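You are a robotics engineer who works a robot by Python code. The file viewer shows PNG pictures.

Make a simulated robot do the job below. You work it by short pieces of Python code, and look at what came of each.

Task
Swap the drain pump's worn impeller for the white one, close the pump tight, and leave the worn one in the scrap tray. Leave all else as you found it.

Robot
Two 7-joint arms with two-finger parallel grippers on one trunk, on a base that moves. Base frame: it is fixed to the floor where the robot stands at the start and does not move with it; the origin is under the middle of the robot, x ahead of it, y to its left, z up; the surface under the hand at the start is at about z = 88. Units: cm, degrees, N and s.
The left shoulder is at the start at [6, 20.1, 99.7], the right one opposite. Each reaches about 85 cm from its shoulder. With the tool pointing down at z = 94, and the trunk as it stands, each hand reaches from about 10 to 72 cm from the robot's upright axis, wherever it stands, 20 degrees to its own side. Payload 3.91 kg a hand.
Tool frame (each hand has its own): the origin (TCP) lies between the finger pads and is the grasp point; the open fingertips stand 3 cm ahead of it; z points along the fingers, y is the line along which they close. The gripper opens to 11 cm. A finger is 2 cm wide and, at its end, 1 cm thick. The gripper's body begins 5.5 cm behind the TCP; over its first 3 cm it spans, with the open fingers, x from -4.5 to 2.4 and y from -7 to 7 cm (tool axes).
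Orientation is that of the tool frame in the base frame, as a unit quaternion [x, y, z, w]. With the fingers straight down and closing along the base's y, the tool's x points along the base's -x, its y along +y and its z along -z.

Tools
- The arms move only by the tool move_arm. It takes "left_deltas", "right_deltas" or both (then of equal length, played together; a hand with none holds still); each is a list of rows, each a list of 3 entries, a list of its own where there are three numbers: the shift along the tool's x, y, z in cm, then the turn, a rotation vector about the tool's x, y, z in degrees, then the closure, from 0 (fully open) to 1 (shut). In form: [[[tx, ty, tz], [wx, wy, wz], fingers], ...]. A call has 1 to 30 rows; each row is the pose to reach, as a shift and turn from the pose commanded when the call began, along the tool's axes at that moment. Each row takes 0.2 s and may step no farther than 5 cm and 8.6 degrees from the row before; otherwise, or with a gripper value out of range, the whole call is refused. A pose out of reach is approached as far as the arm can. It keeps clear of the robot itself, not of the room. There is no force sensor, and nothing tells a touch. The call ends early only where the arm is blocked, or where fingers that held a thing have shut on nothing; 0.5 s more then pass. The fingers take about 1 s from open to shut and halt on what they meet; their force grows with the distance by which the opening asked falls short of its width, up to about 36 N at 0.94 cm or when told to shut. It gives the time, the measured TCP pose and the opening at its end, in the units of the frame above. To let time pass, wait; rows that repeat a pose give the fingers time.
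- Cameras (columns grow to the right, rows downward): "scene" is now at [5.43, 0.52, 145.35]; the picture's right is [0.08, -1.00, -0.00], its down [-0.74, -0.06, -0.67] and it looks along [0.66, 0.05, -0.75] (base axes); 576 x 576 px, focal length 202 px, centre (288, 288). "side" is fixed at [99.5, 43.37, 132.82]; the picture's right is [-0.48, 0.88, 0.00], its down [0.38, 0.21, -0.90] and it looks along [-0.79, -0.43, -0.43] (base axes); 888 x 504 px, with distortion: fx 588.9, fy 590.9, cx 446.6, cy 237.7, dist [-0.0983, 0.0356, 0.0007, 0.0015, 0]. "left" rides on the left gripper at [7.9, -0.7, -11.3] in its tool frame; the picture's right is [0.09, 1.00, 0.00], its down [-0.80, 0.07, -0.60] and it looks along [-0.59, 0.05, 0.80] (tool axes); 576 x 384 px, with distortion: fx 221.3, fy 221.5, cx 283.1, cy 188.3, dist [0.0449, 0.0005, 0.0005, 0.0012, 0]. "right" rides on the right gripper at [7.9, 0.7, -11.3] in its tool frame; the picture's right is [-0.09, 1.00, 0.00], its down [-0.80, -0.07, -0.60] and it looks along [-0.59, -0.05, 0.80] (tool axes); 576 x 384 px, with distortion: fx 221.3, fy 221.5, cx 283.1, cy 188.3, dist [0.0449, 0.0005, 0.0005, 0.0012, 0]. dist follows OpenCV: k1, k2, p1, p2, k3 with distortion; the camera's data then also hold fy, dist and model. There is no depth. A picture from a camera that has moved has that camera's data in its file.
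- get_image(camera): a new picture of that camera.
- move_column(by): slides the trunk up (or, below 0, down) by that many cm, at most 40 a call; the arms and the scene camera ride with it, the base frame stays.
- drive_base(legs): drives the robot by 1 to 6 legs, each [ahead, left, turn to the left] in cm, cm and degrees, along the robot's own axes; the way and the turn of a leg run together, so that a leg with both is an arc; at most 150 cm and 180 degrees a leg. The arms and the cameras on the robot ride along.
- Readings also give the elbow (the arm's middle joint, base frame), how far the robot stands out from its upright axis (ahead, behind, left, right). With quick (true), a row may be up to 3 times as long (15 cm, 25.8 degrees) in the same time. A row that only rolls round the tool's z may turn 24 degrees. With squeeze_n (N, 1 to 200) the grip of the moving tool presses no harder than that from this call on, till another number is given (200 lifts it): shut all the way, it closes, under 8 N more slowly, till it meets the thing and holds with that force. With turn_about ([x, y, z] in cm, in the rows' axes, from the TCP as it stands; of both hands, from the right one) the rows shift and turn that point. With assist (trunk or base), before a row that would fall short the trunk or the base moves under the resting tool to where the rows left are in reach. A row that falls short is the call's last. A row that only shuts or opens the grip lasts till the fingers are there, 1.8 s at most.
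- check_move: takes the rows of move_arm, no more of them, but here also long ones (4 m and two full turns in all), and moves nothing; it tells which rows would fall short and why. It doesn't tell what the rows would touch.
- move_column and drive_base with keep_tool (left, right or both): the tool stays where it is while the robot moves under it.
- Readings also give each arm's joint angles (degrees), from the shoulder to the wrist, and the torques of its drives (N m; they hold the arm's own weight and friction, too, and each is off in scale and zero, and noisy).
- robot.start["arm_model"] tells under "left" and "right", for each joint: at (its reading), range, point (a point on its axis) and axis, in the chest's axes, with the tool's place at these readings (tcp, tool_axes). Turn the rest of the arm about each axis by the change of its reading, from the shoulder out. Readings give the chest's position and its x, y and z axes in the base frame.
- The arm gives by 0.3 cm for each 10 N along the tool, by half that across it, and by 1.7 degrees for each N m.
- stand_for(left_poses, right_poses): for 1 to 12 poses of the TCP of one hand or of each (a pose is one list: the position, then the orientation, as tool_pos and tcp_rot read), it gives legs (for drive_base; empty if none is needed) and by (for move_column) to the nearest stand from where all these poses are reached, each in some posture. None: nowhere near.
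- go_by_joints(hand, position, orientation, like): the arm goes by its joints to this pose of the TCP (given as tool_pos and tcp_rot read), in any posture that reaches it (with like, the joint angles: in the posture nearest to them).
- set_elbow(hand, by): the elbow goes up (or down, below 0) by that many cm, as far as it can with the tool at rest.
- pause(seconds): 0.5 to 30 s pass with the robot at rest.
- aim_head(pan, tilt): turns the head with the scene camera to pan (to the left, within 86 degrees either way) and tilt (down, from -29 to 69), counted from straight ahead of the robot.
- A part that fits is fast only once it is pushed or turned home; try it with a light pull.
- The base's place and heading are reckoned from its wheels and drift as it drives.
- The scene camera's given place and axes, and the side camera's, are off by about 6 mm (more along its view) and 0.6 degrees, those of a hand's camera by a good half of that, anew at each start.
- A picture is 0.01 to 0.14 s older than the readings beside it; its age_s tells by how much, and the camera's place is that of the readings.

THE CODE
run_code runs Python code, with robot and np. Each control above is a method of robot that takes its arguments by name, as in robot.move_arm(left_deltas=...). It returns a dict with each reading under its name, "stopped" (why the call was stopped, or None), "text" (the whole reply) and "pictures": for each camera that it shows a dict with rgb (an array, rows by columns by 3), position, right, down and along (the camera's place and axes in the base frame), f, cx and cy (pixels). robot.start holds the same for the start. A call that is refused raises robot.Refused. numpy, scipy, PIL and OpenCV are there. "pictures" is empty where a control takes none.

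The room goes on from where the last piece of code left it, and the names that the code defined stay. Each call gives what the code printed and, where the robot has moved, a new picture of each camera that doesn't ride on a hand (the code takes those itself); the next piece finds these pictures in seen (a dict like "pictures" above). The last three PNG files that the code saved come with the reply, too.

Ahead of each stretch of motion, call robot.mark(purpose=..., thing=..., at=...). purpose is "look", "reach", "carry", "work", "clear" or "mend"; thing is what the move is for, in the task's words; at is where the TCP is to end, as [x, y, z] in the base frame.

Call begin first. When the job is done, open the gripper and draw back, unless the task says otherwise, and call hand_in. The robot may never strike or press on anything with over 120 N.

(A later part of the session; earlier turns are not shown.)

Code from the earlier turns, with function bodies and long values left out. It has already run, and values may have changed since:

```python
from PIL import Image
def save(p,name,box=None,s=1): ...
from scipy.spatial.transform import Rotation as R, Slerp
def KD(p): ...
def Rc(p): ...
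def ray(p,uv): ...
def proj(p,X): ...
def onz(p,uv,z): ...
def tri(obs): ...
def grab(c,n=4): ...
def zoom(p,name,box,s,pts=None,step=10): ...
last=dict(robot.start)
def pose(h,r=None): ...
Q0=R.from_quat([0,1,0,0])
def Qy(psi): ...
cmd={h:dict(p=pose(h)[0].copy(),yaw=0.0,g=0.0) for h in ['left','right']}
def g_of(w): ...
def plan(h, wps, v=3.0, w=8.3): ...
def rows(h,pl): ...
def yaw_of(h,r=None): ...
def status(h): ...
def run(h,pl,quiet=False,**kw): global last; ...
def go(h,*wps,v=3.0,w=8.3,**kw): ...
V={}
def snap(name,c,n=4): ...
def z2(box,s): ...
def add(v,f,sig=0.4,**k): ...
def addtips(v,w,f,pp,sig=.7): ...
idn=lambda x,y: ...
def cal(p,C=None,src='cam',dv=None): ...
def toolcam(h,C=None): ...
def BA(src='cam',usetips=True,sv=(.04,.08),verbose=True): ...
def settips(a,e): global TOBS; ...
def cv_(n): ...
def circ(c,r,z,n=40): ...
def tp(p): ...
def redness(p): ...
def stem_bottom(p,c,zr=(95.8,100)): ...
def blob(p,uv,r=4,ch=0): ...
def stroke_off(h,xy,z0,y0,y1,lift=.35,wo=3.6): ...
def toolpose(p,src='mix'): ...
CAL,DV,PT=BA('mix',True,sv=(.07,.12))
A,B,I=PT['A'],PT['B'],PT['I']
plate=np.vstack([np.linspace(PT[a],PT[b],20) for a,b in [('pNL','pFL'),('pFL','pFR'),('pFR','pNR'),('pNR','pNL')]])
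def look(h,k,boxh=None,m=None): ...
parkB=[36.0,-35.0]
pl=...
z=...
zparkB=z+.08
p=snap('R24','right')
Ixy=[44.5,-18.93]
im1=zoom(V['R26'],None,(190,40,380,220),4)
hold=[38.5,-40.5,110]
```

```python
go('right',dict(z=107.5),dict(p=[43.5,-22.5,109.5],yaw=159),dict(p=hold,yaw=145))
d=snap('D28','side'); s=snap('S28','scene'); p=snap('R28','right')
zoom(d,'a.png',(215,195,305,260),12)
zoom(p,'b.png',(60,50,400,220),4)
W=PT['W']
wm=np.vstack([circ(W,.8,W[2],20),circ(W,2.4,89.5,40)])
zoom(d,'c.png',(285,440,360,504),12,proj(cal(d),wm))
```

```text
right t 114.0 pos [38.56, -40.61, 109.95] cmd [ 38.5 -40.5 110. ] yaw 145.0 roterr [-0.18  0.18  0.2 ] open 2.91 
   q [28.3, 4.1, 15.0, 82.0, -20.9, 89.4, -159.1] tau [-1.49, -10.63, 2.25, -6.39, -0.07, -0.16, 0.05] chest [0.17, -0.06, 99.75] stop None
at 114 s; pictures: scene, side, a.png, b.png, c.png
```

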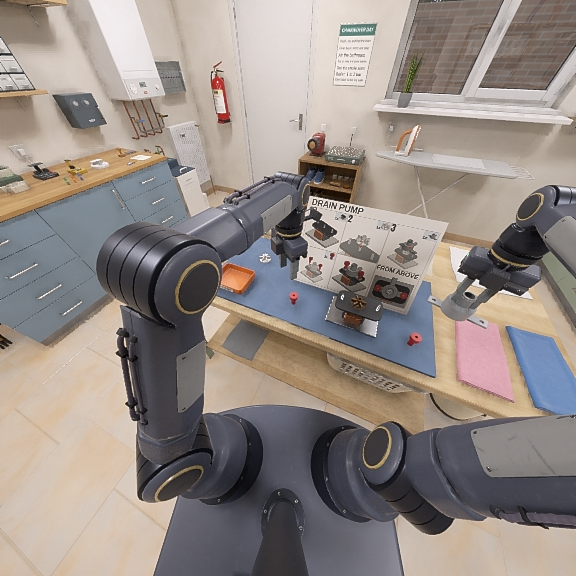

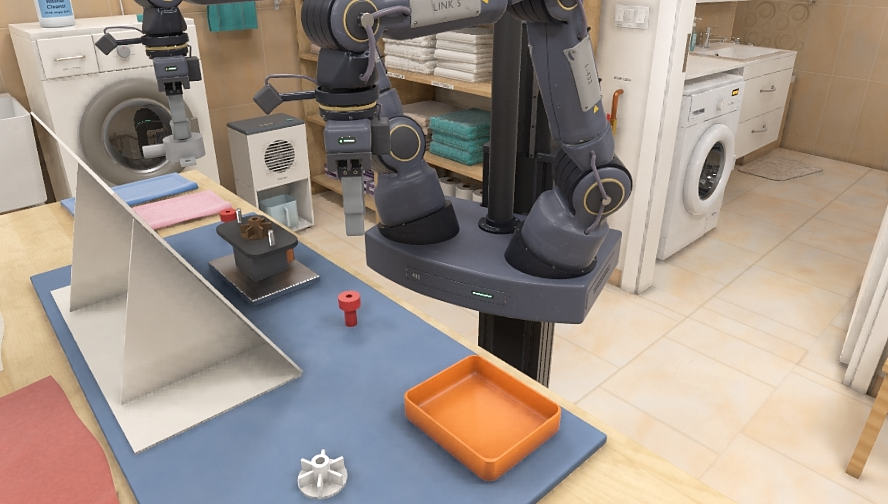

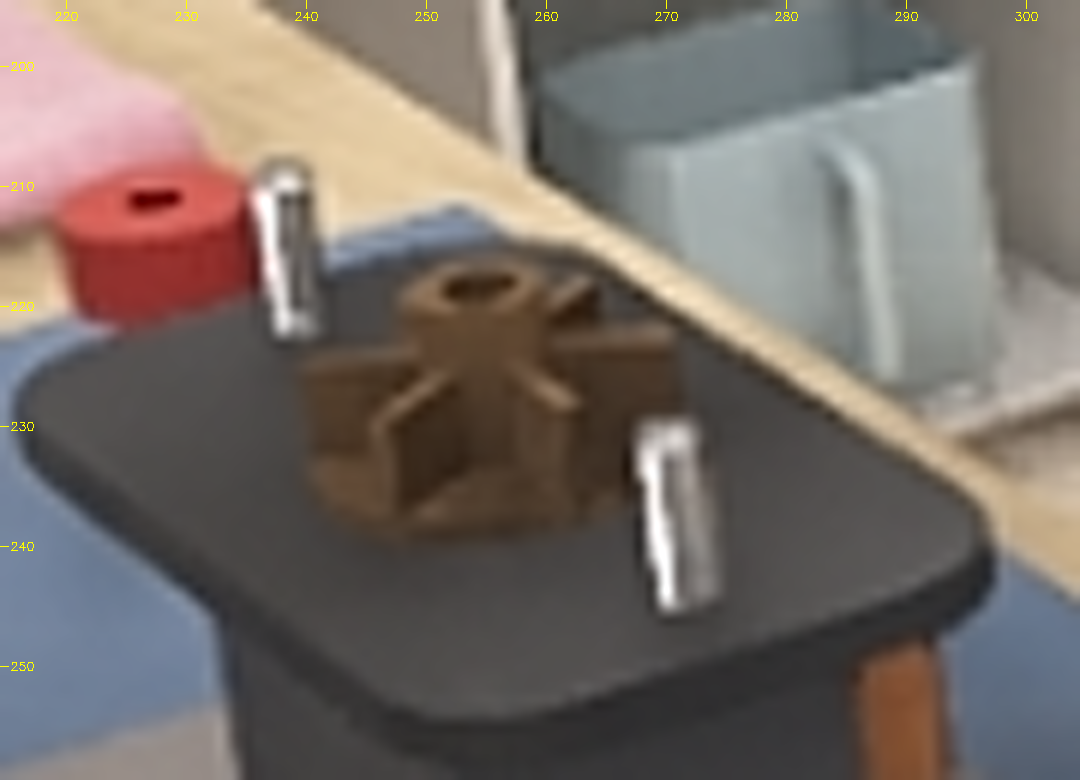

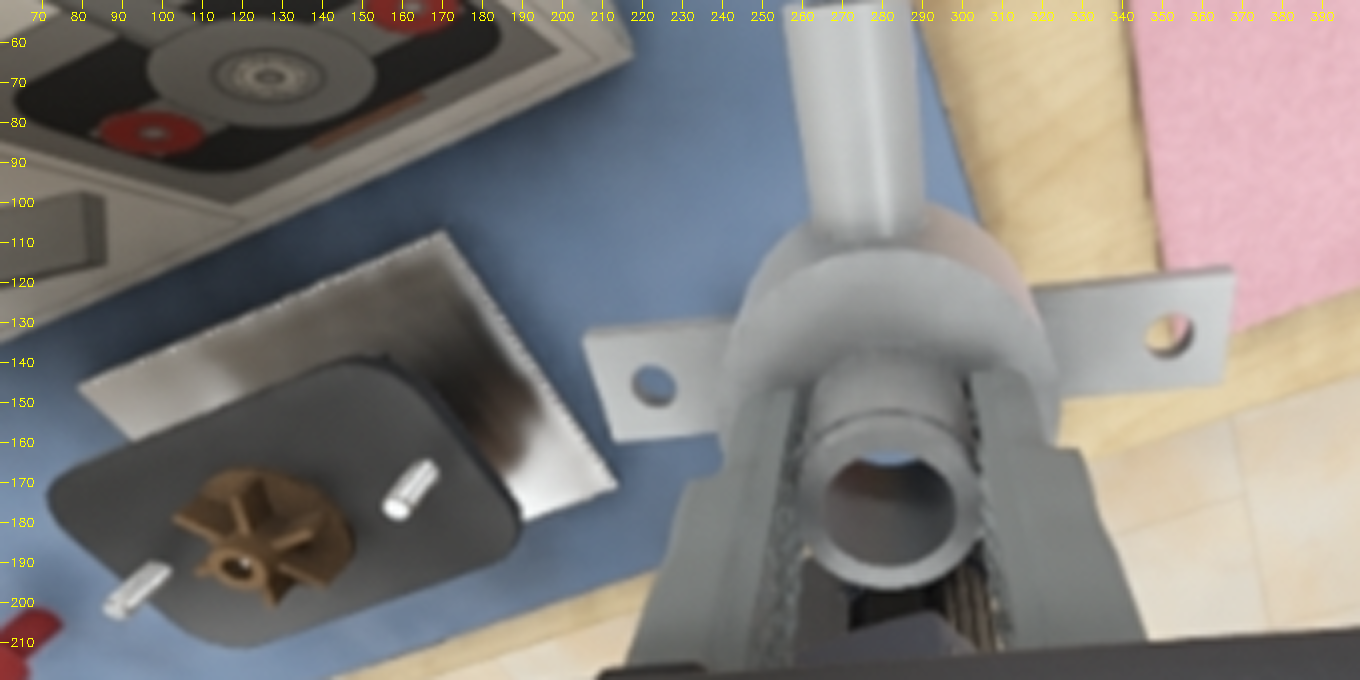

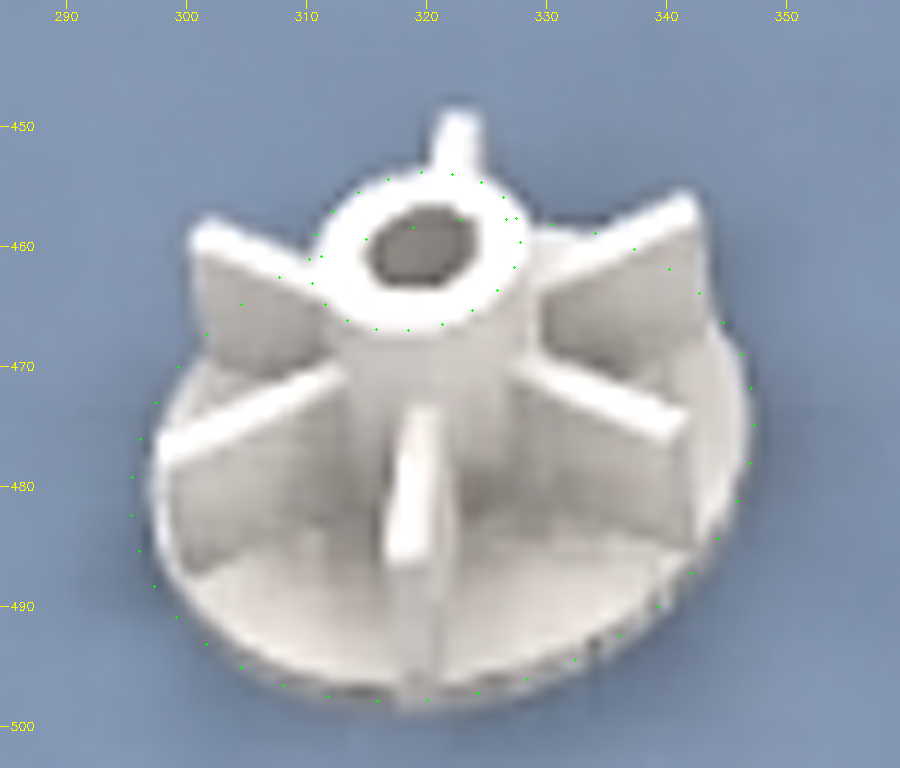

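```python
cd=cal(V['D28']); cr=cal(V['R28']); cl=cv_('L14')
f=z2((215,195),12); g=z2((60,50),4)
print('hub',tri([(cd,f(478,286)),(cr,g(238,568))]))
print('studs',tri([(cd,f(284,169)),(cr,g(397,508))]),tri([(cd,f(666,430)),(cr,g(116,606))]))
for z in [97.6,97.9,98.6,98.7,98.8]: print(z,(proj(cd,[I[0],I[1],z])[0]-[215,195]+.5)*12-.5)
for uv in [(300,371),(376,425),(573,404),(672,336),(590,283)]:
    X=onz(cd,f(*uv),97.9)-I; print(np.hypot(*X[:2]).round(2),np.degrees(np.arctan2(X[1],X[0])).round())
f=z2((285,440),12); g=z2((0,0),12)
for uv in [(195,231),(158,451),(408,556),(680,427),(694,203),(462,112)]:
    X=onz(cd,f(*uv),90.85)-W; print(np.hypot(*X[:2]).round(2),np.degrees(np.arctan2(X[1],X[0])).round(),(proj(cl,X+W)[0]+.5)*12)
print('tray')
f=z2((0,90),2); g=z2((0,0),2)
for a,b in [((810,612),(283,265)),((945,532),(400,385)),((1120,634),(297,440)),((983,740),(157,350))]: print(tri([(cd,f(*a)),(cl,g(*b))]))
```

```text
hub (array([ 44.53, -18.9 ,  98.54]), [[-0.3, 0.2], [0.1, 0.4]])
studs (array([ 42.63, -24.34,  98.32]), [[-0.3, 0.2], [0.1, 0.4]]) (array([ 46.18, -14.24,  98.27]), [[-0.5, 0.4], [0.2, 0.7]])
97.6 [486.13 358.62]
97.9 [482.8  336.22]
98.6 [475.01 283.68]
98.7 [473.89 276.14]
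98.8 [472.78 268.6 ]
2.22 -34.0
2.66 17.0
2.63 69.0
2.37 119.0
1.85 -180.0
2.19 -86.0 [430.21 199.17]
2.2 -26.0 [ 88.68 134.97]
2.24 36.0 [ 96.61 433.72]
2.32 94.0 [408.54 742.95]
2.28 153.0 [709.96 784.85]
2.22 -148.0 [736.81 540.59]
tray
(array([59.98, 16.74, 91.9 ]), [[-0.4, 0.2], [0.1, 0.4]])
(array([50.51, 20.06, 92.19]), [[1.5, -1.3], [-0.3, -1.5]])
(array([53.79, 31.34, 91.66]), [[-0.9, 0.9], [0.2, 0.8]])
(array([63.93, 28.28, 92.06]), [[-1.8, 1.2], [0.5, 1.4]])
at 114 s; pictures: none, as the robot has not moved
```

```python
robot.mark(purpose='reach',thing="worn impeller",at=[44.52,-18.95,100.85])
go('left',dict(p=[44.9,-16.5,106],yaw=52,g=g_of(3.2)),dict(p=[44.52,-19.0,104],yaw=42))
mod2=np.vstack([circ(A,.3,98.3,10),circ(B,.3,98.3,10),circ(I,.8,98.6,20),circ(I,2.3,96.35,40),plate])
look('left',29,(190,30,400,200),mod2)
zoom(V['L29'],'a.png',(210,60,370,190),7,proj(cal(V['L29']),mod2))
pl=plan('left',[dict(p=[57,24,103],yaw=40),dict(p=[71.08,14.5,98],yaw=34),dict(z=93.9)],v=6)
print(robot.check_move(left_deltas=rows('left',pl))['text'])
```

```text
left t 116.7 pos [44.6, -19.04, 104.05] cmd [ 44.52 -19.   104.  ] yaw 42.0 roterr [ 0.11  0.04 -0.06] open 3.19 
   q [-53.4, 59.1, -10.0, 45.1, -5.0, 91.2, 89.5] tau [-5.08, -18.43, 0.06, -6.53, 0.28, -0.16, -0.1] chest [0.19, -0.18, 99.61] stop None
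mixTCP [ 44.6  -18.96 104.08]
left hand would fall short: row 11, 12 (row 11: joint 4 at its end (1 is at the shoulder); short by 3.9 cm and 1.0 degrees; no clear posture reaches the last pose from here; it does with the base 10.0 cm ahead and 0.0 to the left; it does with the tool turned by [17.0, -25.0, 0.0] degrees about the base axes; with assist the robot looks for a place from which the rows are in reach)
at 117 s; pictures: scene, side, b.png, a.png
```

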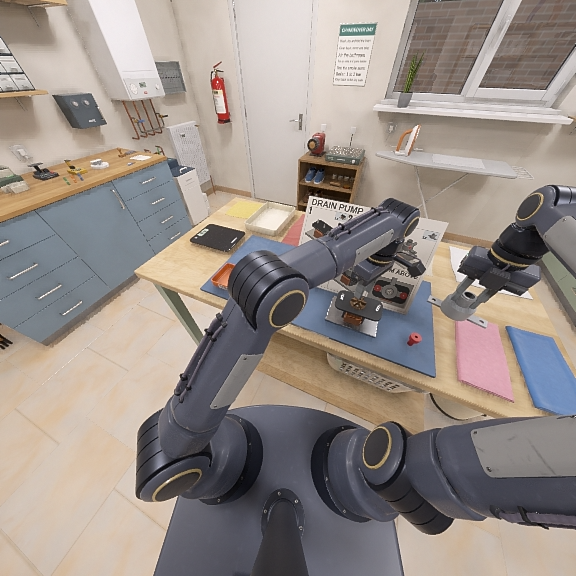

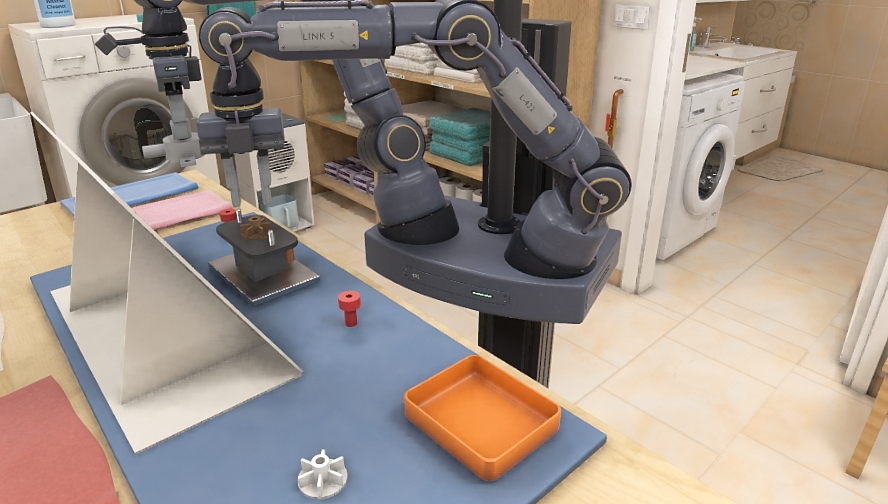

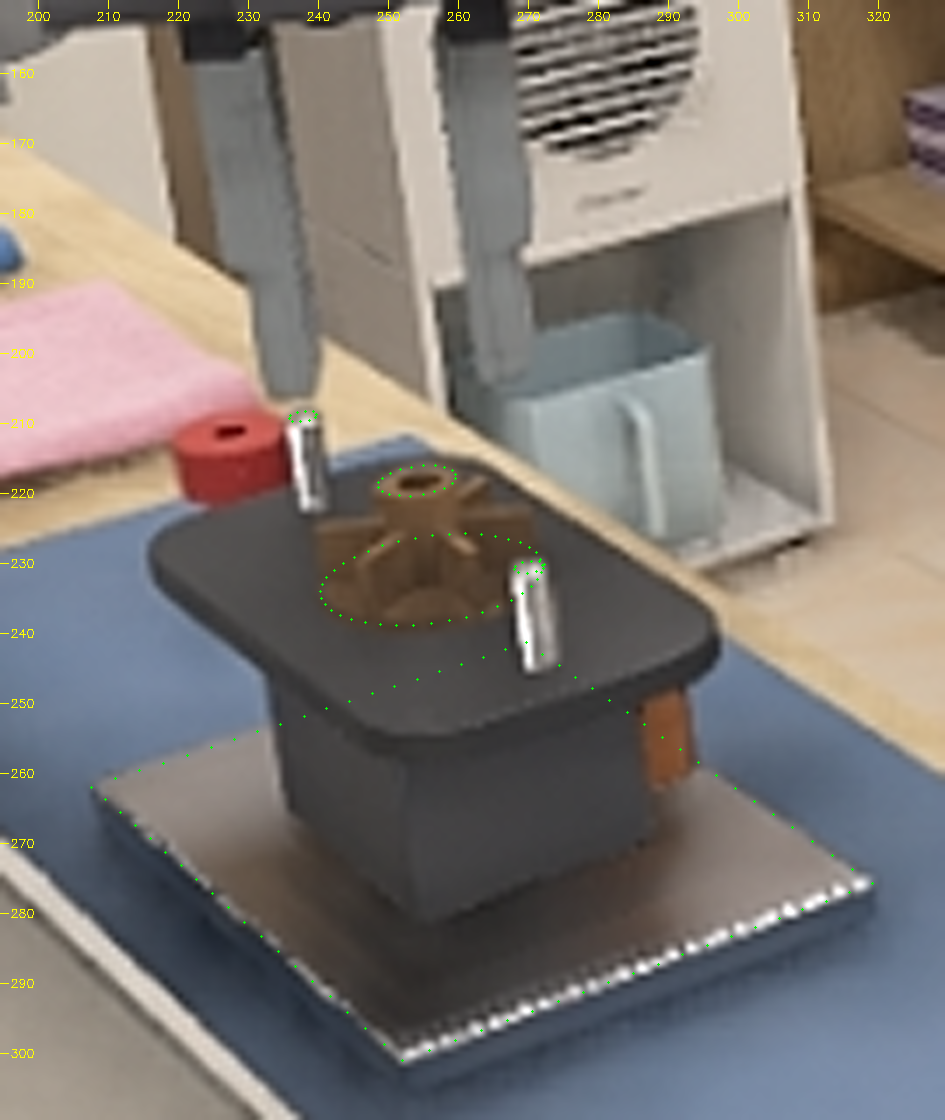

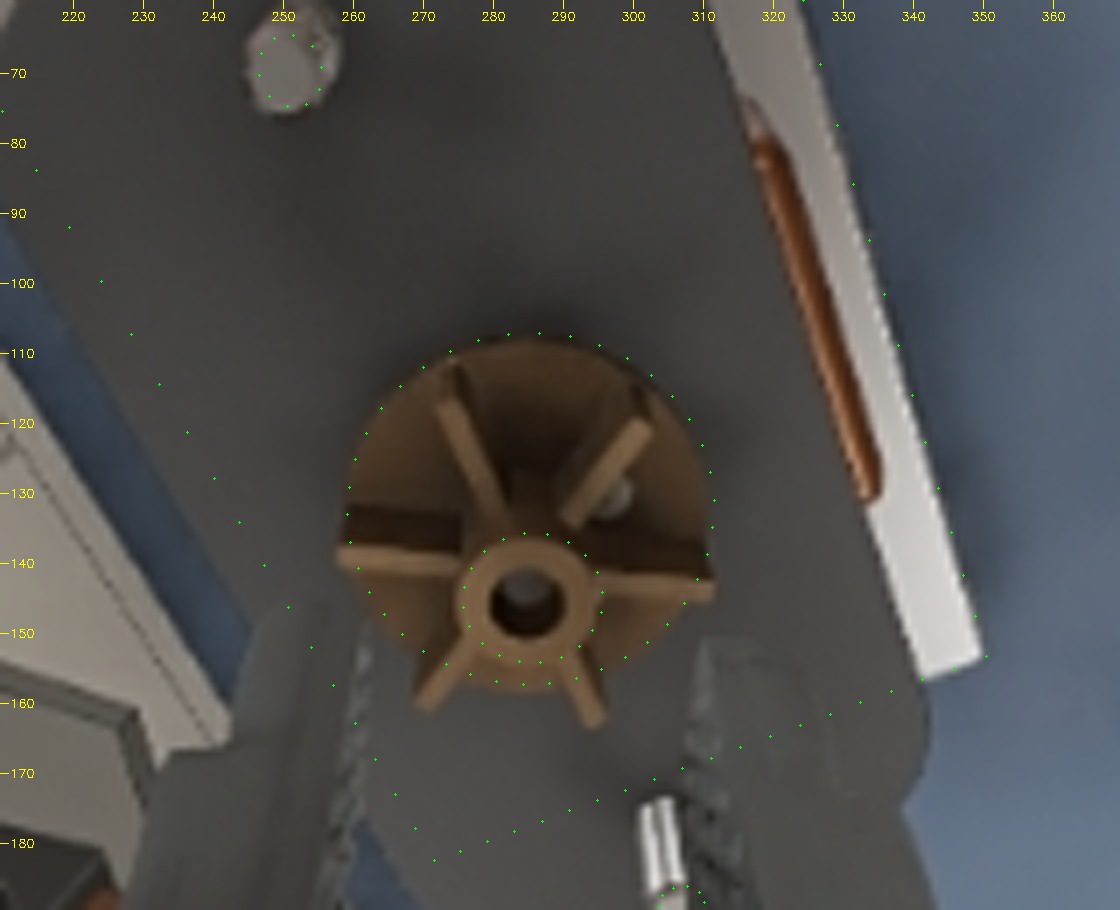

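```python
Sxy=[44.47,-18.95]
go('left',dict(p=Sxy+[100.82],n=3),dict(g=1))
look('left',30,(190,30,400,200),mod2)
im1=zoom(V['D30'],None,(200,170,330,310),5,proj(cd,mod2)); ih1=zoom(V['L30'],None,(230,80,350,210),5)
if 1.2<last['left_opening']<1.9:
    robot.mark(purpose='work',thing="worn impeller (pull off the shaft)",at=Sxy+[104])
    go('left',dict(z=101.8,n=4))
    look('left',31,(190,30,400,200),mod2)
    Image.fromarray(np.hstack([im1,zoom(V['D31'],None,(200,170,330,310),5,proj(cd,mod2))])).save('b.png')
    Image.fromarray(np.hstack([ih1,zoom(V['L31'],None,(230,80,350,210),5)])).save('a.png')
```

```text
left t 118.3 pos [44.35, -18.95, 100.99] cmd [ 44.47 -18.95 100.82] yaw 42.0 roterr [ 0.17  0.19 -0.06] open 1.48 
   q [-53.1, 59.1, -10.1, 50.7, -4.9, 85.5, 89.9] tau [-5.34, -18.68, 0.07, -6.08, 0.18, -0.05, -0.13] chest [0.2, -0.18, 99.61] stop None
mixTCP [ 44.38 -18.89 100.97]
left t 119.3 pos [44.47, -18.82, 101.77] cmd [ 44.47 -18.95 101.8 ] yaw 42.0 roterr [-0.04  0.11 -0.06] open 1.48 
   q [-53.2, 58.8, -10.1, 49.6, -4.9, 86.8, 89.7] tau [-4.74, -19.21, -0.4, -6.83, 0.09, 0.48, -0.16] chest [0.2, -0.19, 99.6] stop None
mixTCP [ 44.42 -18.84 101.8 ]
at 119 s; pictures: scene, side, b.png, a.png
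```

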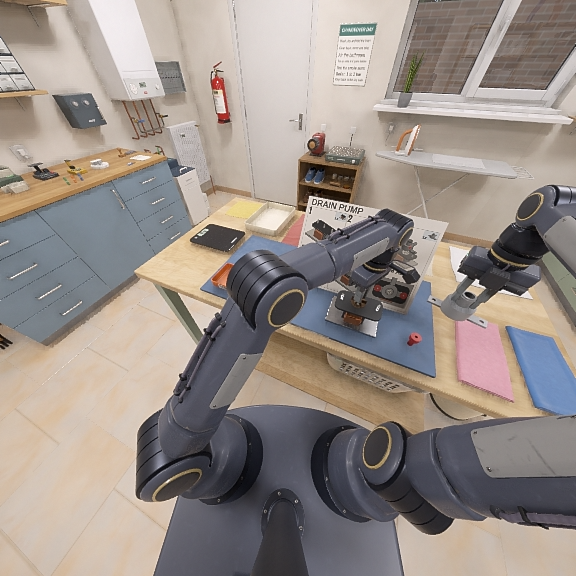

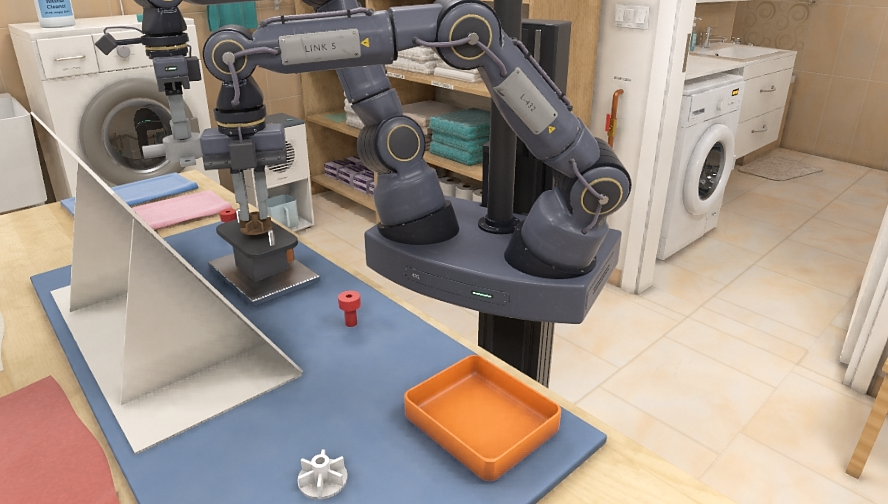

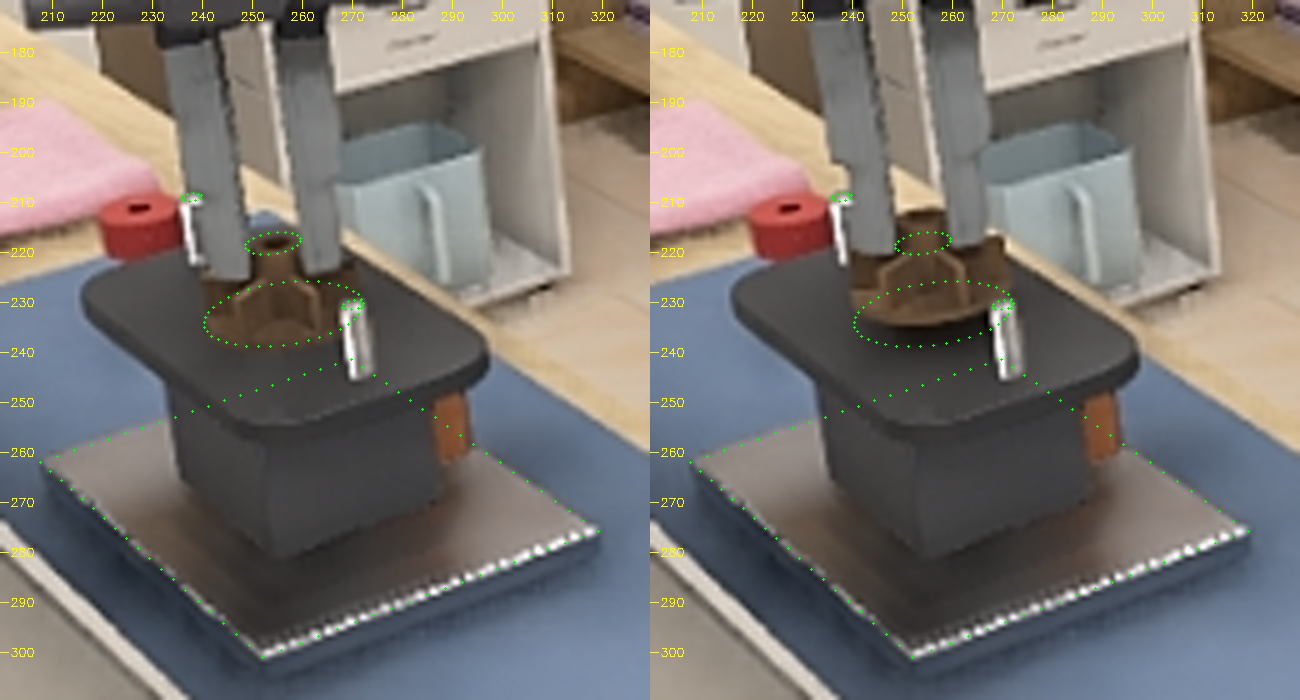

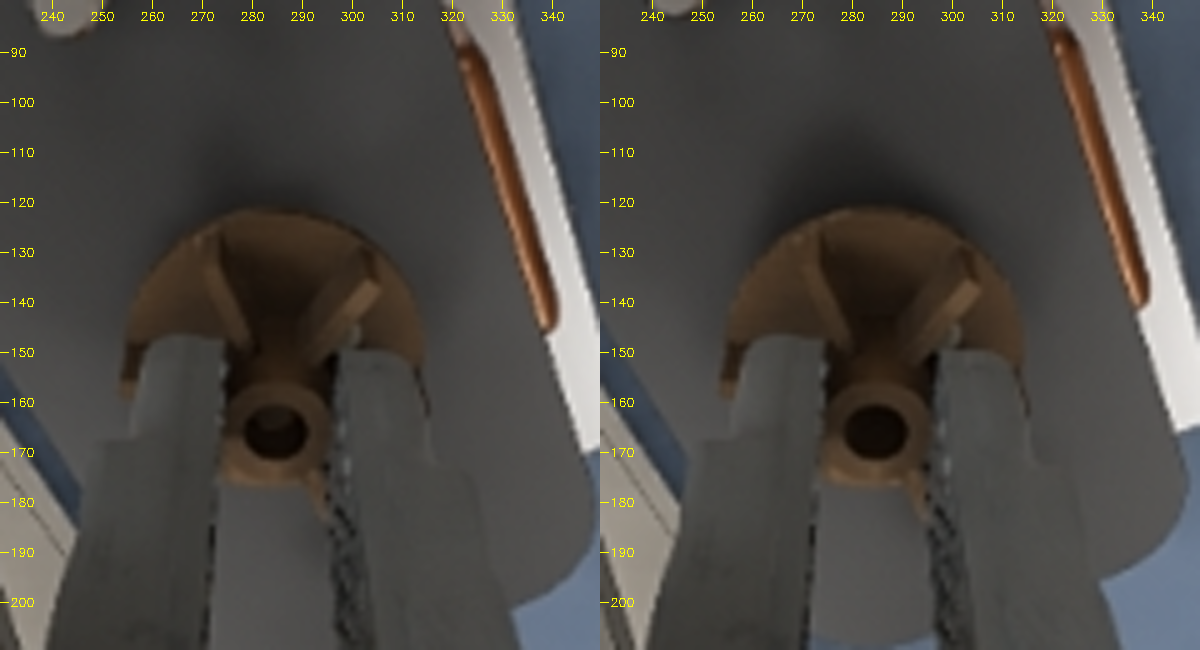

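```python
tray=[57.0,24.0]
robot.mark(purpose='carry',thing="worn impeller",at=tray+[94.1])
go('left',dict(z=104.2,n=3),dict(p=[45.3,-16.3,105.5],yaw=39),dict(p=[50,1,104],yaw=22,v=3.6),dict(p=[56,21.5,100],yaw=6,v=3.6),dict(p=tray+[97.5],yaw=4),dict(z=94.7,n=3))
t0=last['left_joint torques']
for z in [94.2,94.0,93.8,93.6]:
    go('left',dict(z=z)); tau=last['left_joint torques']
    if tau[1]+tau[3]>t0[1]+t0[3]+1.8: break
d=snap('D32','side'); p=snap('L32','left'); r=snap('R32','right')
zoom(d,'a.png',(215,195,305,260),12)
zoom(d,'b.png',(390,320,580,490),6)
zoom(r,'c.png',(70,130,200,220),9)
```

```text
left t 124.6 pos [56.95, 24.27, 94.75] cmd [57.  24.  94.7] yaw 4.0 roterr [-0.23  0.11  0.24] open 1.48 
   q [-7.6, 39.3, -10.3, 69.9, -14.2, 71.7, 8.3] tau [-6.47, -16.22, 0.84, -6.39, 0.22, -0.09, -0.08] chest [0.21, -0.16, 99.6] stop None
left t 125.1 pos [56.9, 24.09, 94.32] cmd [57.  24.  94.2] yaw 4.0 roterr [-0.23  0.11  0.24] open 1.48 
   q [-7.5, 39.7, -10.3, 70.3, -14.2, 71.0, 8.5] tau [-6.84, -15.74, 0.49, -5.56, 0.07, -0.11, -0.06] chest [0.21, -0.16, 99.6] stop None
left t 125.5 pos [56.89, 24.07, 94.31] cmd [57. 24. 94.] yaw 4.0 roterr [-0.11 -0.    0.24] open 1.48 
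   q [-7.6, 39.7, -10.3, 70.4, -14.3, 70.8, 8.6] tau [-6.73, -13.74, 0.68, -4.98, 0.33, -0.31, -0.04] chest [0.19, -0.16, 99.6] stop None
at 126 s; pictures: scene, side, a.png, b.png, c.png
```

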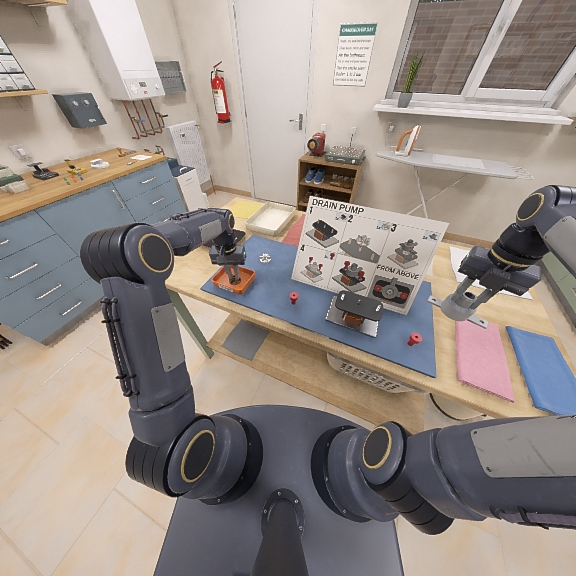

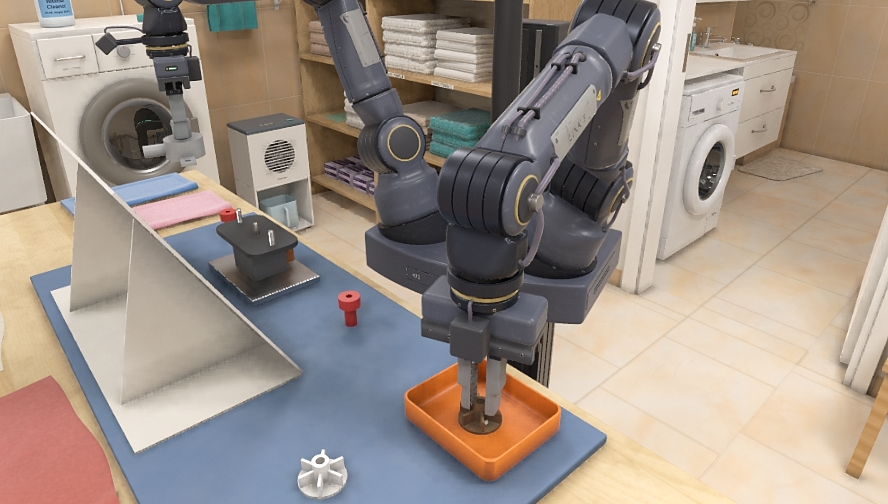

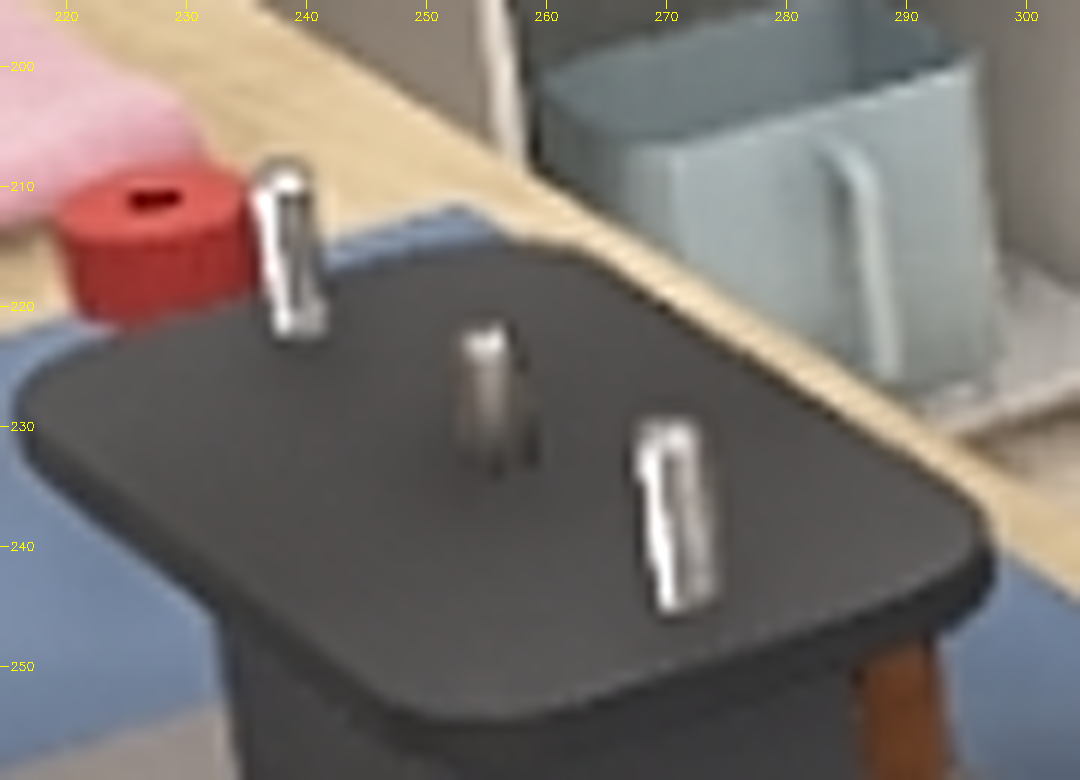

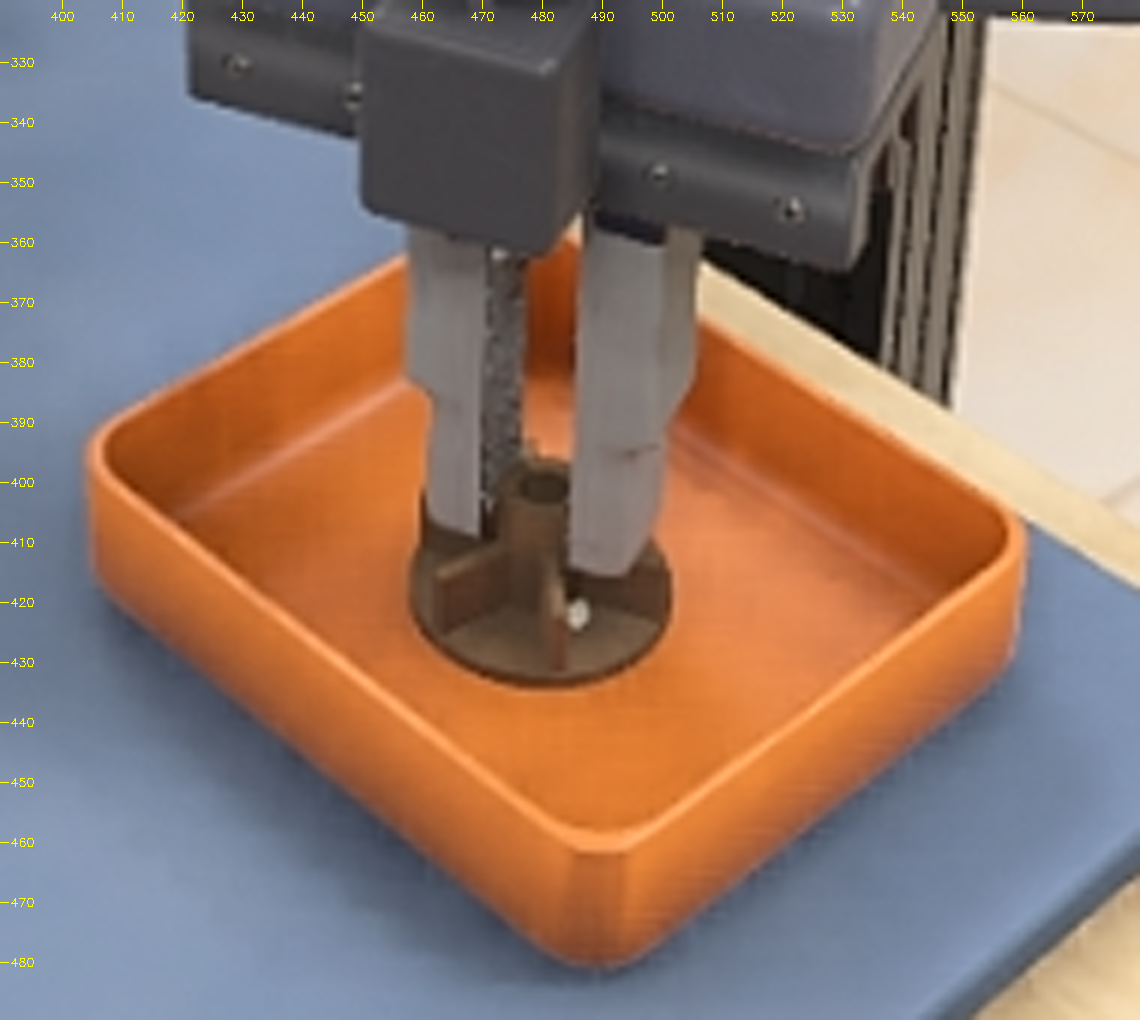

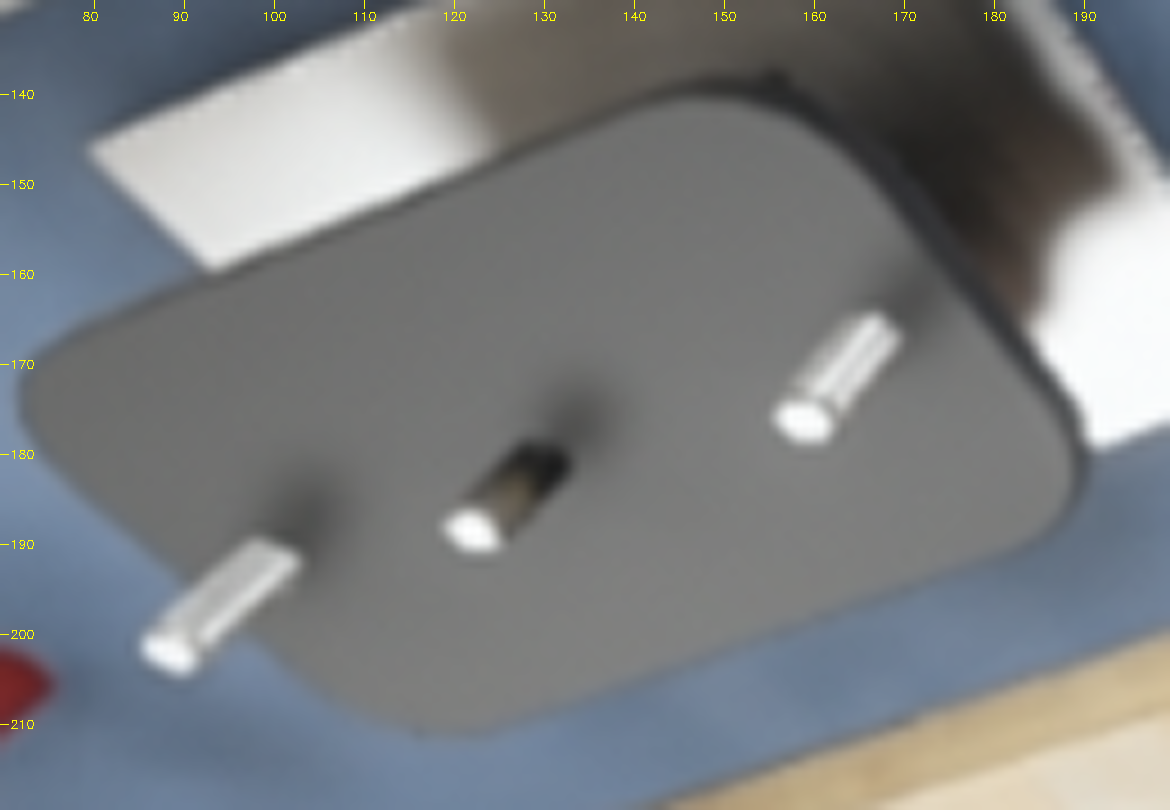

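```python
for h in cmd: cmd[h]['tilt']=0.
def Qf(c): return R.from_euler('z',c['yaw'],degrees=True)*R.from_euler('y',-c.get('tilt',0),degrees=True)*Q0
def plan(h,wps,v=3.0,w=8.3):
    c=dict(cmd[h]); out=[]
    for wp in wps:
        p=np.array(wp.get('p',c['p']),float)
        if 'z' in wp: p=np.array([p[0],p[1],wp['z']])
        y=wp.get('yaw',c['yaw']); g=wp.get('g',c['g']); t=wp.get('tilt',c['tilt'])
        n=max(wp.get('n',1),int(np.ceil(np.linalg.norm(p-c['p'])/wp.get('v',v)-1e-6)),int(np.ceil(np.hypot(y-c['yaw'],t-c['tilt'])/wp.get('w',w)-1e-6)))
        for i in range(1,n+1):
            s=i/n; out.append(dict(p=c['p']+s*(p-c['p']),yaw=c['yaw']+s*(y-c['yaw']),tilt=c['tilt']+s*(t-c['tilt']),g=g))
        c=dict(p=p,yaw=y,g=g,tilt=t)
    return out
def rows(h,pl):
    c=cmd[h]; Q=Qf(c); out=[]
    for q in pl:
        rv=[0.,0.,float(-(q['yaw']-c['yaw']))] if abs(c['tilt'])<1e-9 and abs(q['tilt'])<1e-9 else (Q.inv()*Qf(q)).as_rotvec(degrees=True).tolist()
        out.append([Q.inv().apply(q['p']-c['p']).tolist(),rv,float(q['g'])])
    return out
def yaw_of(h,r=None): return (pose(h,r)[1]*Qf(cmd[h]).inv()).as_rotvec(degrees=True)
Wg=np.array([70.33,14.36,93.8])
wps=[dict(p=[60,22,99],tilt=4),dict(p=Wg+[-1.5,1,4.6],tilt=14),dict(p=Wg+[0,0,3],tilt=15)]
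chk=robot.check_move(left_deltas=rows('left',plan('left',[dict(z=97)]+wps+[dict(p=Wg)])))['text']; print(chk)
if 'every row' in chk:
    robot.mark(purpose='clear',thing="worn impeller",at=tray+[97])
    go('left',dict(z=94.15),dict(g=g_of(3.4)),dict(z=97,n=2))
    robot.mark(purpose='reach',thing="white impeller",at=Wg.tolist())
    go('left',*wps)
    p=snap('L33','left'); d=snap('D33','side'); print(tp(p))
    def impm(c,a0=34): return np.vstack([circ(c,.8,c[2],20),circ(c,2.3,c[2]-2.28,40)]+[[[c[0]+r*np.cos(np.radians(a0+60*k)),c[1]+r*np.sin(np.radians(a0+60*k)),c[2]-.82] for r in (1,1.4,1.8,2.2)] for k in range(6)])
    zoom(p,'a.png',(230,100,340,210),9,proj(cal(p),impm(W)))
    zoom(d,'b.png',(260,380,380,504),8,proj(cal(d),impm(W)))
```

```text
every row is in reach
left t 127.2 pos [56.95, 24.2, 97.19] cmd [57. 24. 97.] yaw 4.0 roterr [0.11 0.   0.13] open 3.4 
   q [-8.6, 38.3, -10.3, 67.4, -14.3, 75.3, 8.4] tau [-6.12, -15.03, 0.54, -6.17, 0.22, -0.06, -0.18] chest [0.21, -0.16, 99.59] stop None
left t 129.1 pos [70.15, 14.45, 96.77] cmd [70.33 14.36 96.8 ] yaw 4.0 roterr [ 0.03 -0.06  0.16] open 3.4 
   q [-14.2, 58.7, -9.5, 38.2, -15.6, 72.2, 14.8] tau [-7.49, -18.86, 0.31, -7.25, 0.17, -0.42, -0.14] chest [0.22, -0.18, 99.6] stop None
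[70.18 14.51 96.83]
at 129 s; pictures: scene, side, a.png, b.png
```

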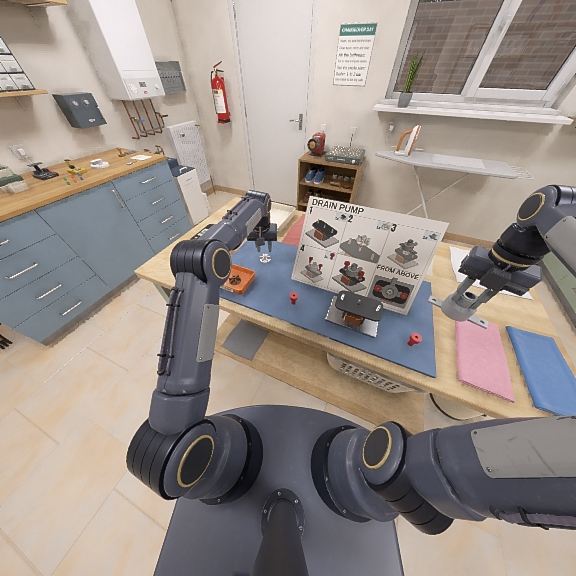

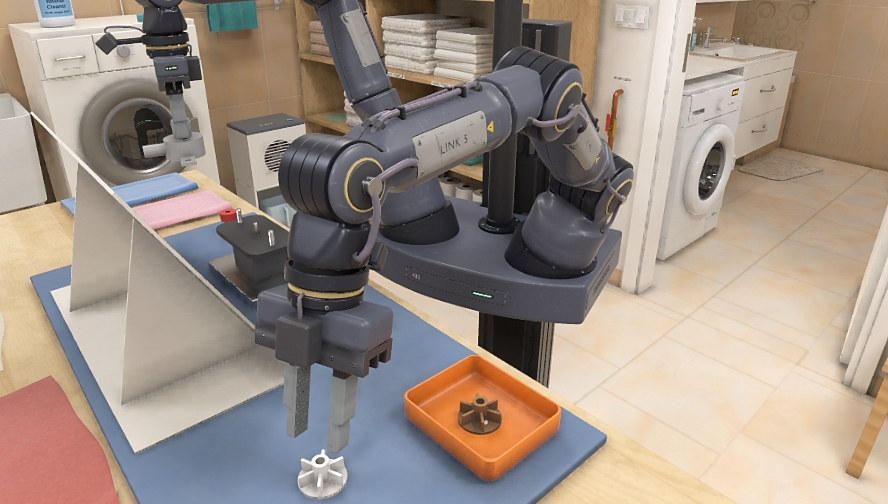

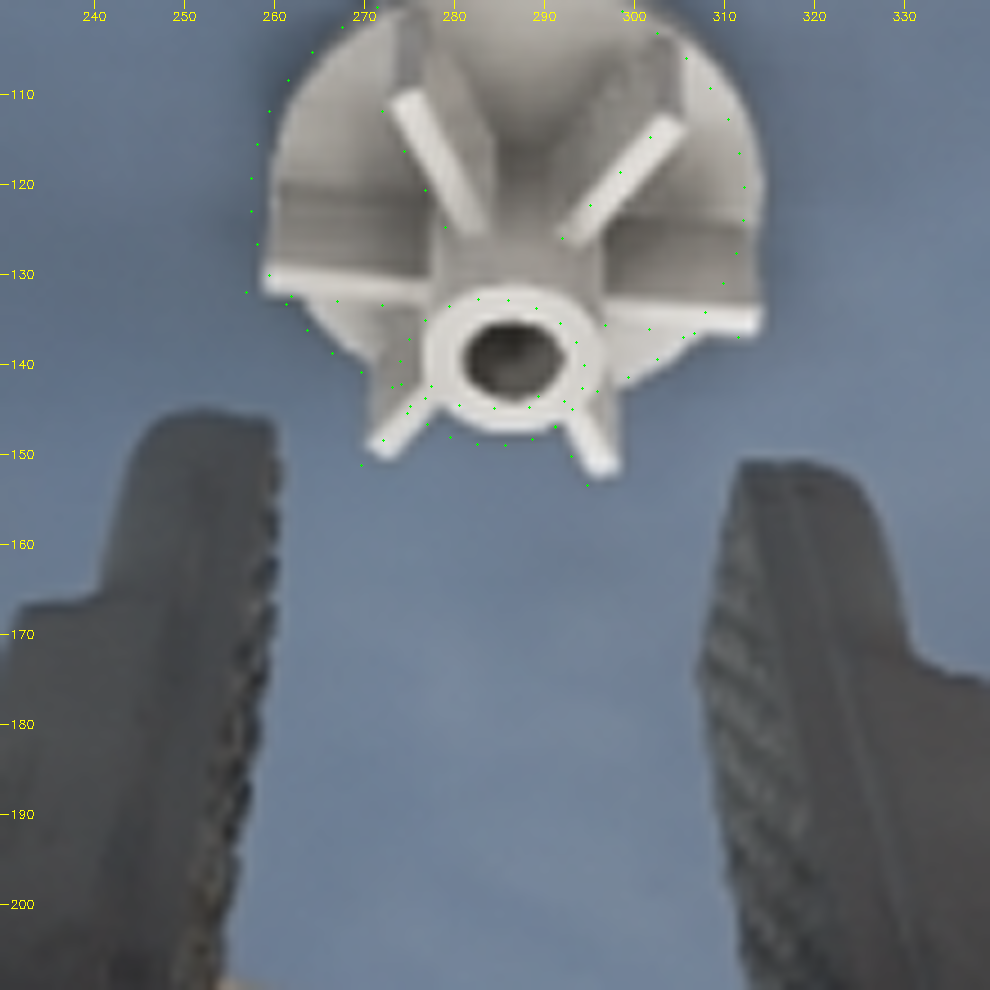

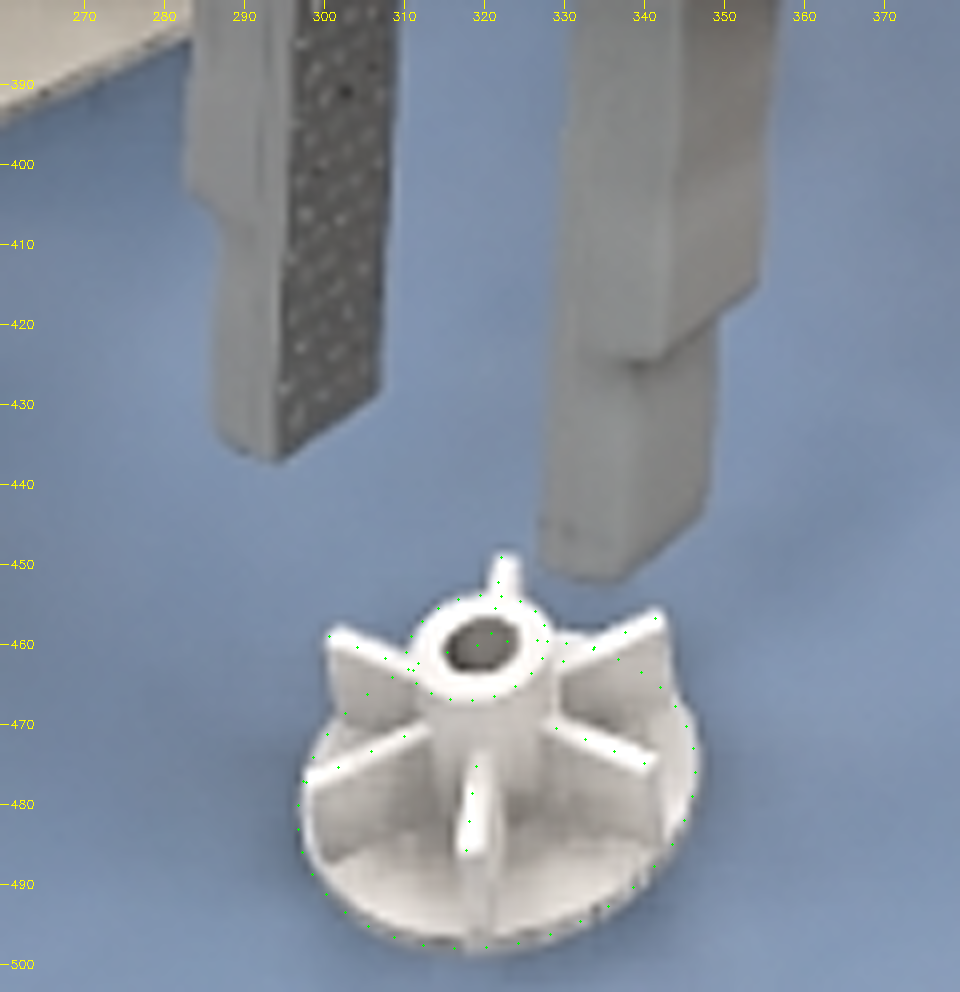

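```python
p=V['L33']; t,Qm=toolpose(p)
f=z2((260,380),8)
X=t+np.array([[-.95,-1.77,3],[.95,-1.77,3],[-.95,1.77,3]])@Qm.T
e=proj(cd,X)-np.array([f(277,464),f(381,392),f(538,572)]); print(e)
uvh=z2((230,100),9)(514,361)
Wn,er=tri([(cal(p),uvh),(cd,np.array(f(482,645))+e.mean(0))]); print(Wn,er,'tip',t+Qm@[0,0,3])
print(Wn-[0,0,.7]-(t+Qm@[0,0,3])+cmd['left']['p'])
print('shaft',tri([(cd,z2((215,195),12)(486,333)),(cal(V['R32']),z2((70,130),9)(471,530))]))
```

```text
[[1.12 2.2 ]
 [0.93 2.11]
 [1.36 1.43]]
[71.04 14.68 91.49] [[-0.1, 0.1], [0.1, 0.0]] tip [70.95 14.57 93.93]
[70.41 14.48 93.66]
shaft (array([ 44.48, -18.88,  97.93]), [[-0.0, 0.0], [0.0, 0.0]])
at 129 s; pictures: none, as the robot has not moved
```

```python
Wg=np.array([70.46,14.49,93.62])
go('left',dict(p=Wg,n=3,g=g_of(2.6)),dict(g=1))
p=snap('L34','left'); d=snap('D34','side'); print(tp(p))
zoom(p,'a.png',(230,100,340,210),9,proj(cal(p),impm(Wn)))
zoom(d,'b.png',(260,380,380,504),8,proj(cal(d),impm(W)))
```

```text
left t 130.8 pos [70.3, 14.51, 93.67] cmd [70.46 14.49 93.62] yaw 4.0 roterr [ 0.03 -0.06  0.16] open 1.46 
   q [-13.4, 59.8, -9.7, 41.6, -15.6, 67.5, 15.3] tau [-7.4, -17.84, 0.17, -5.98, 0.22, -0.2, -0.13] chest [0.22, -0.19, 99.6] stop None
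[70.38 14.57 93.73]
at 131 s; pictures: scene, side, a.png, b.png
```

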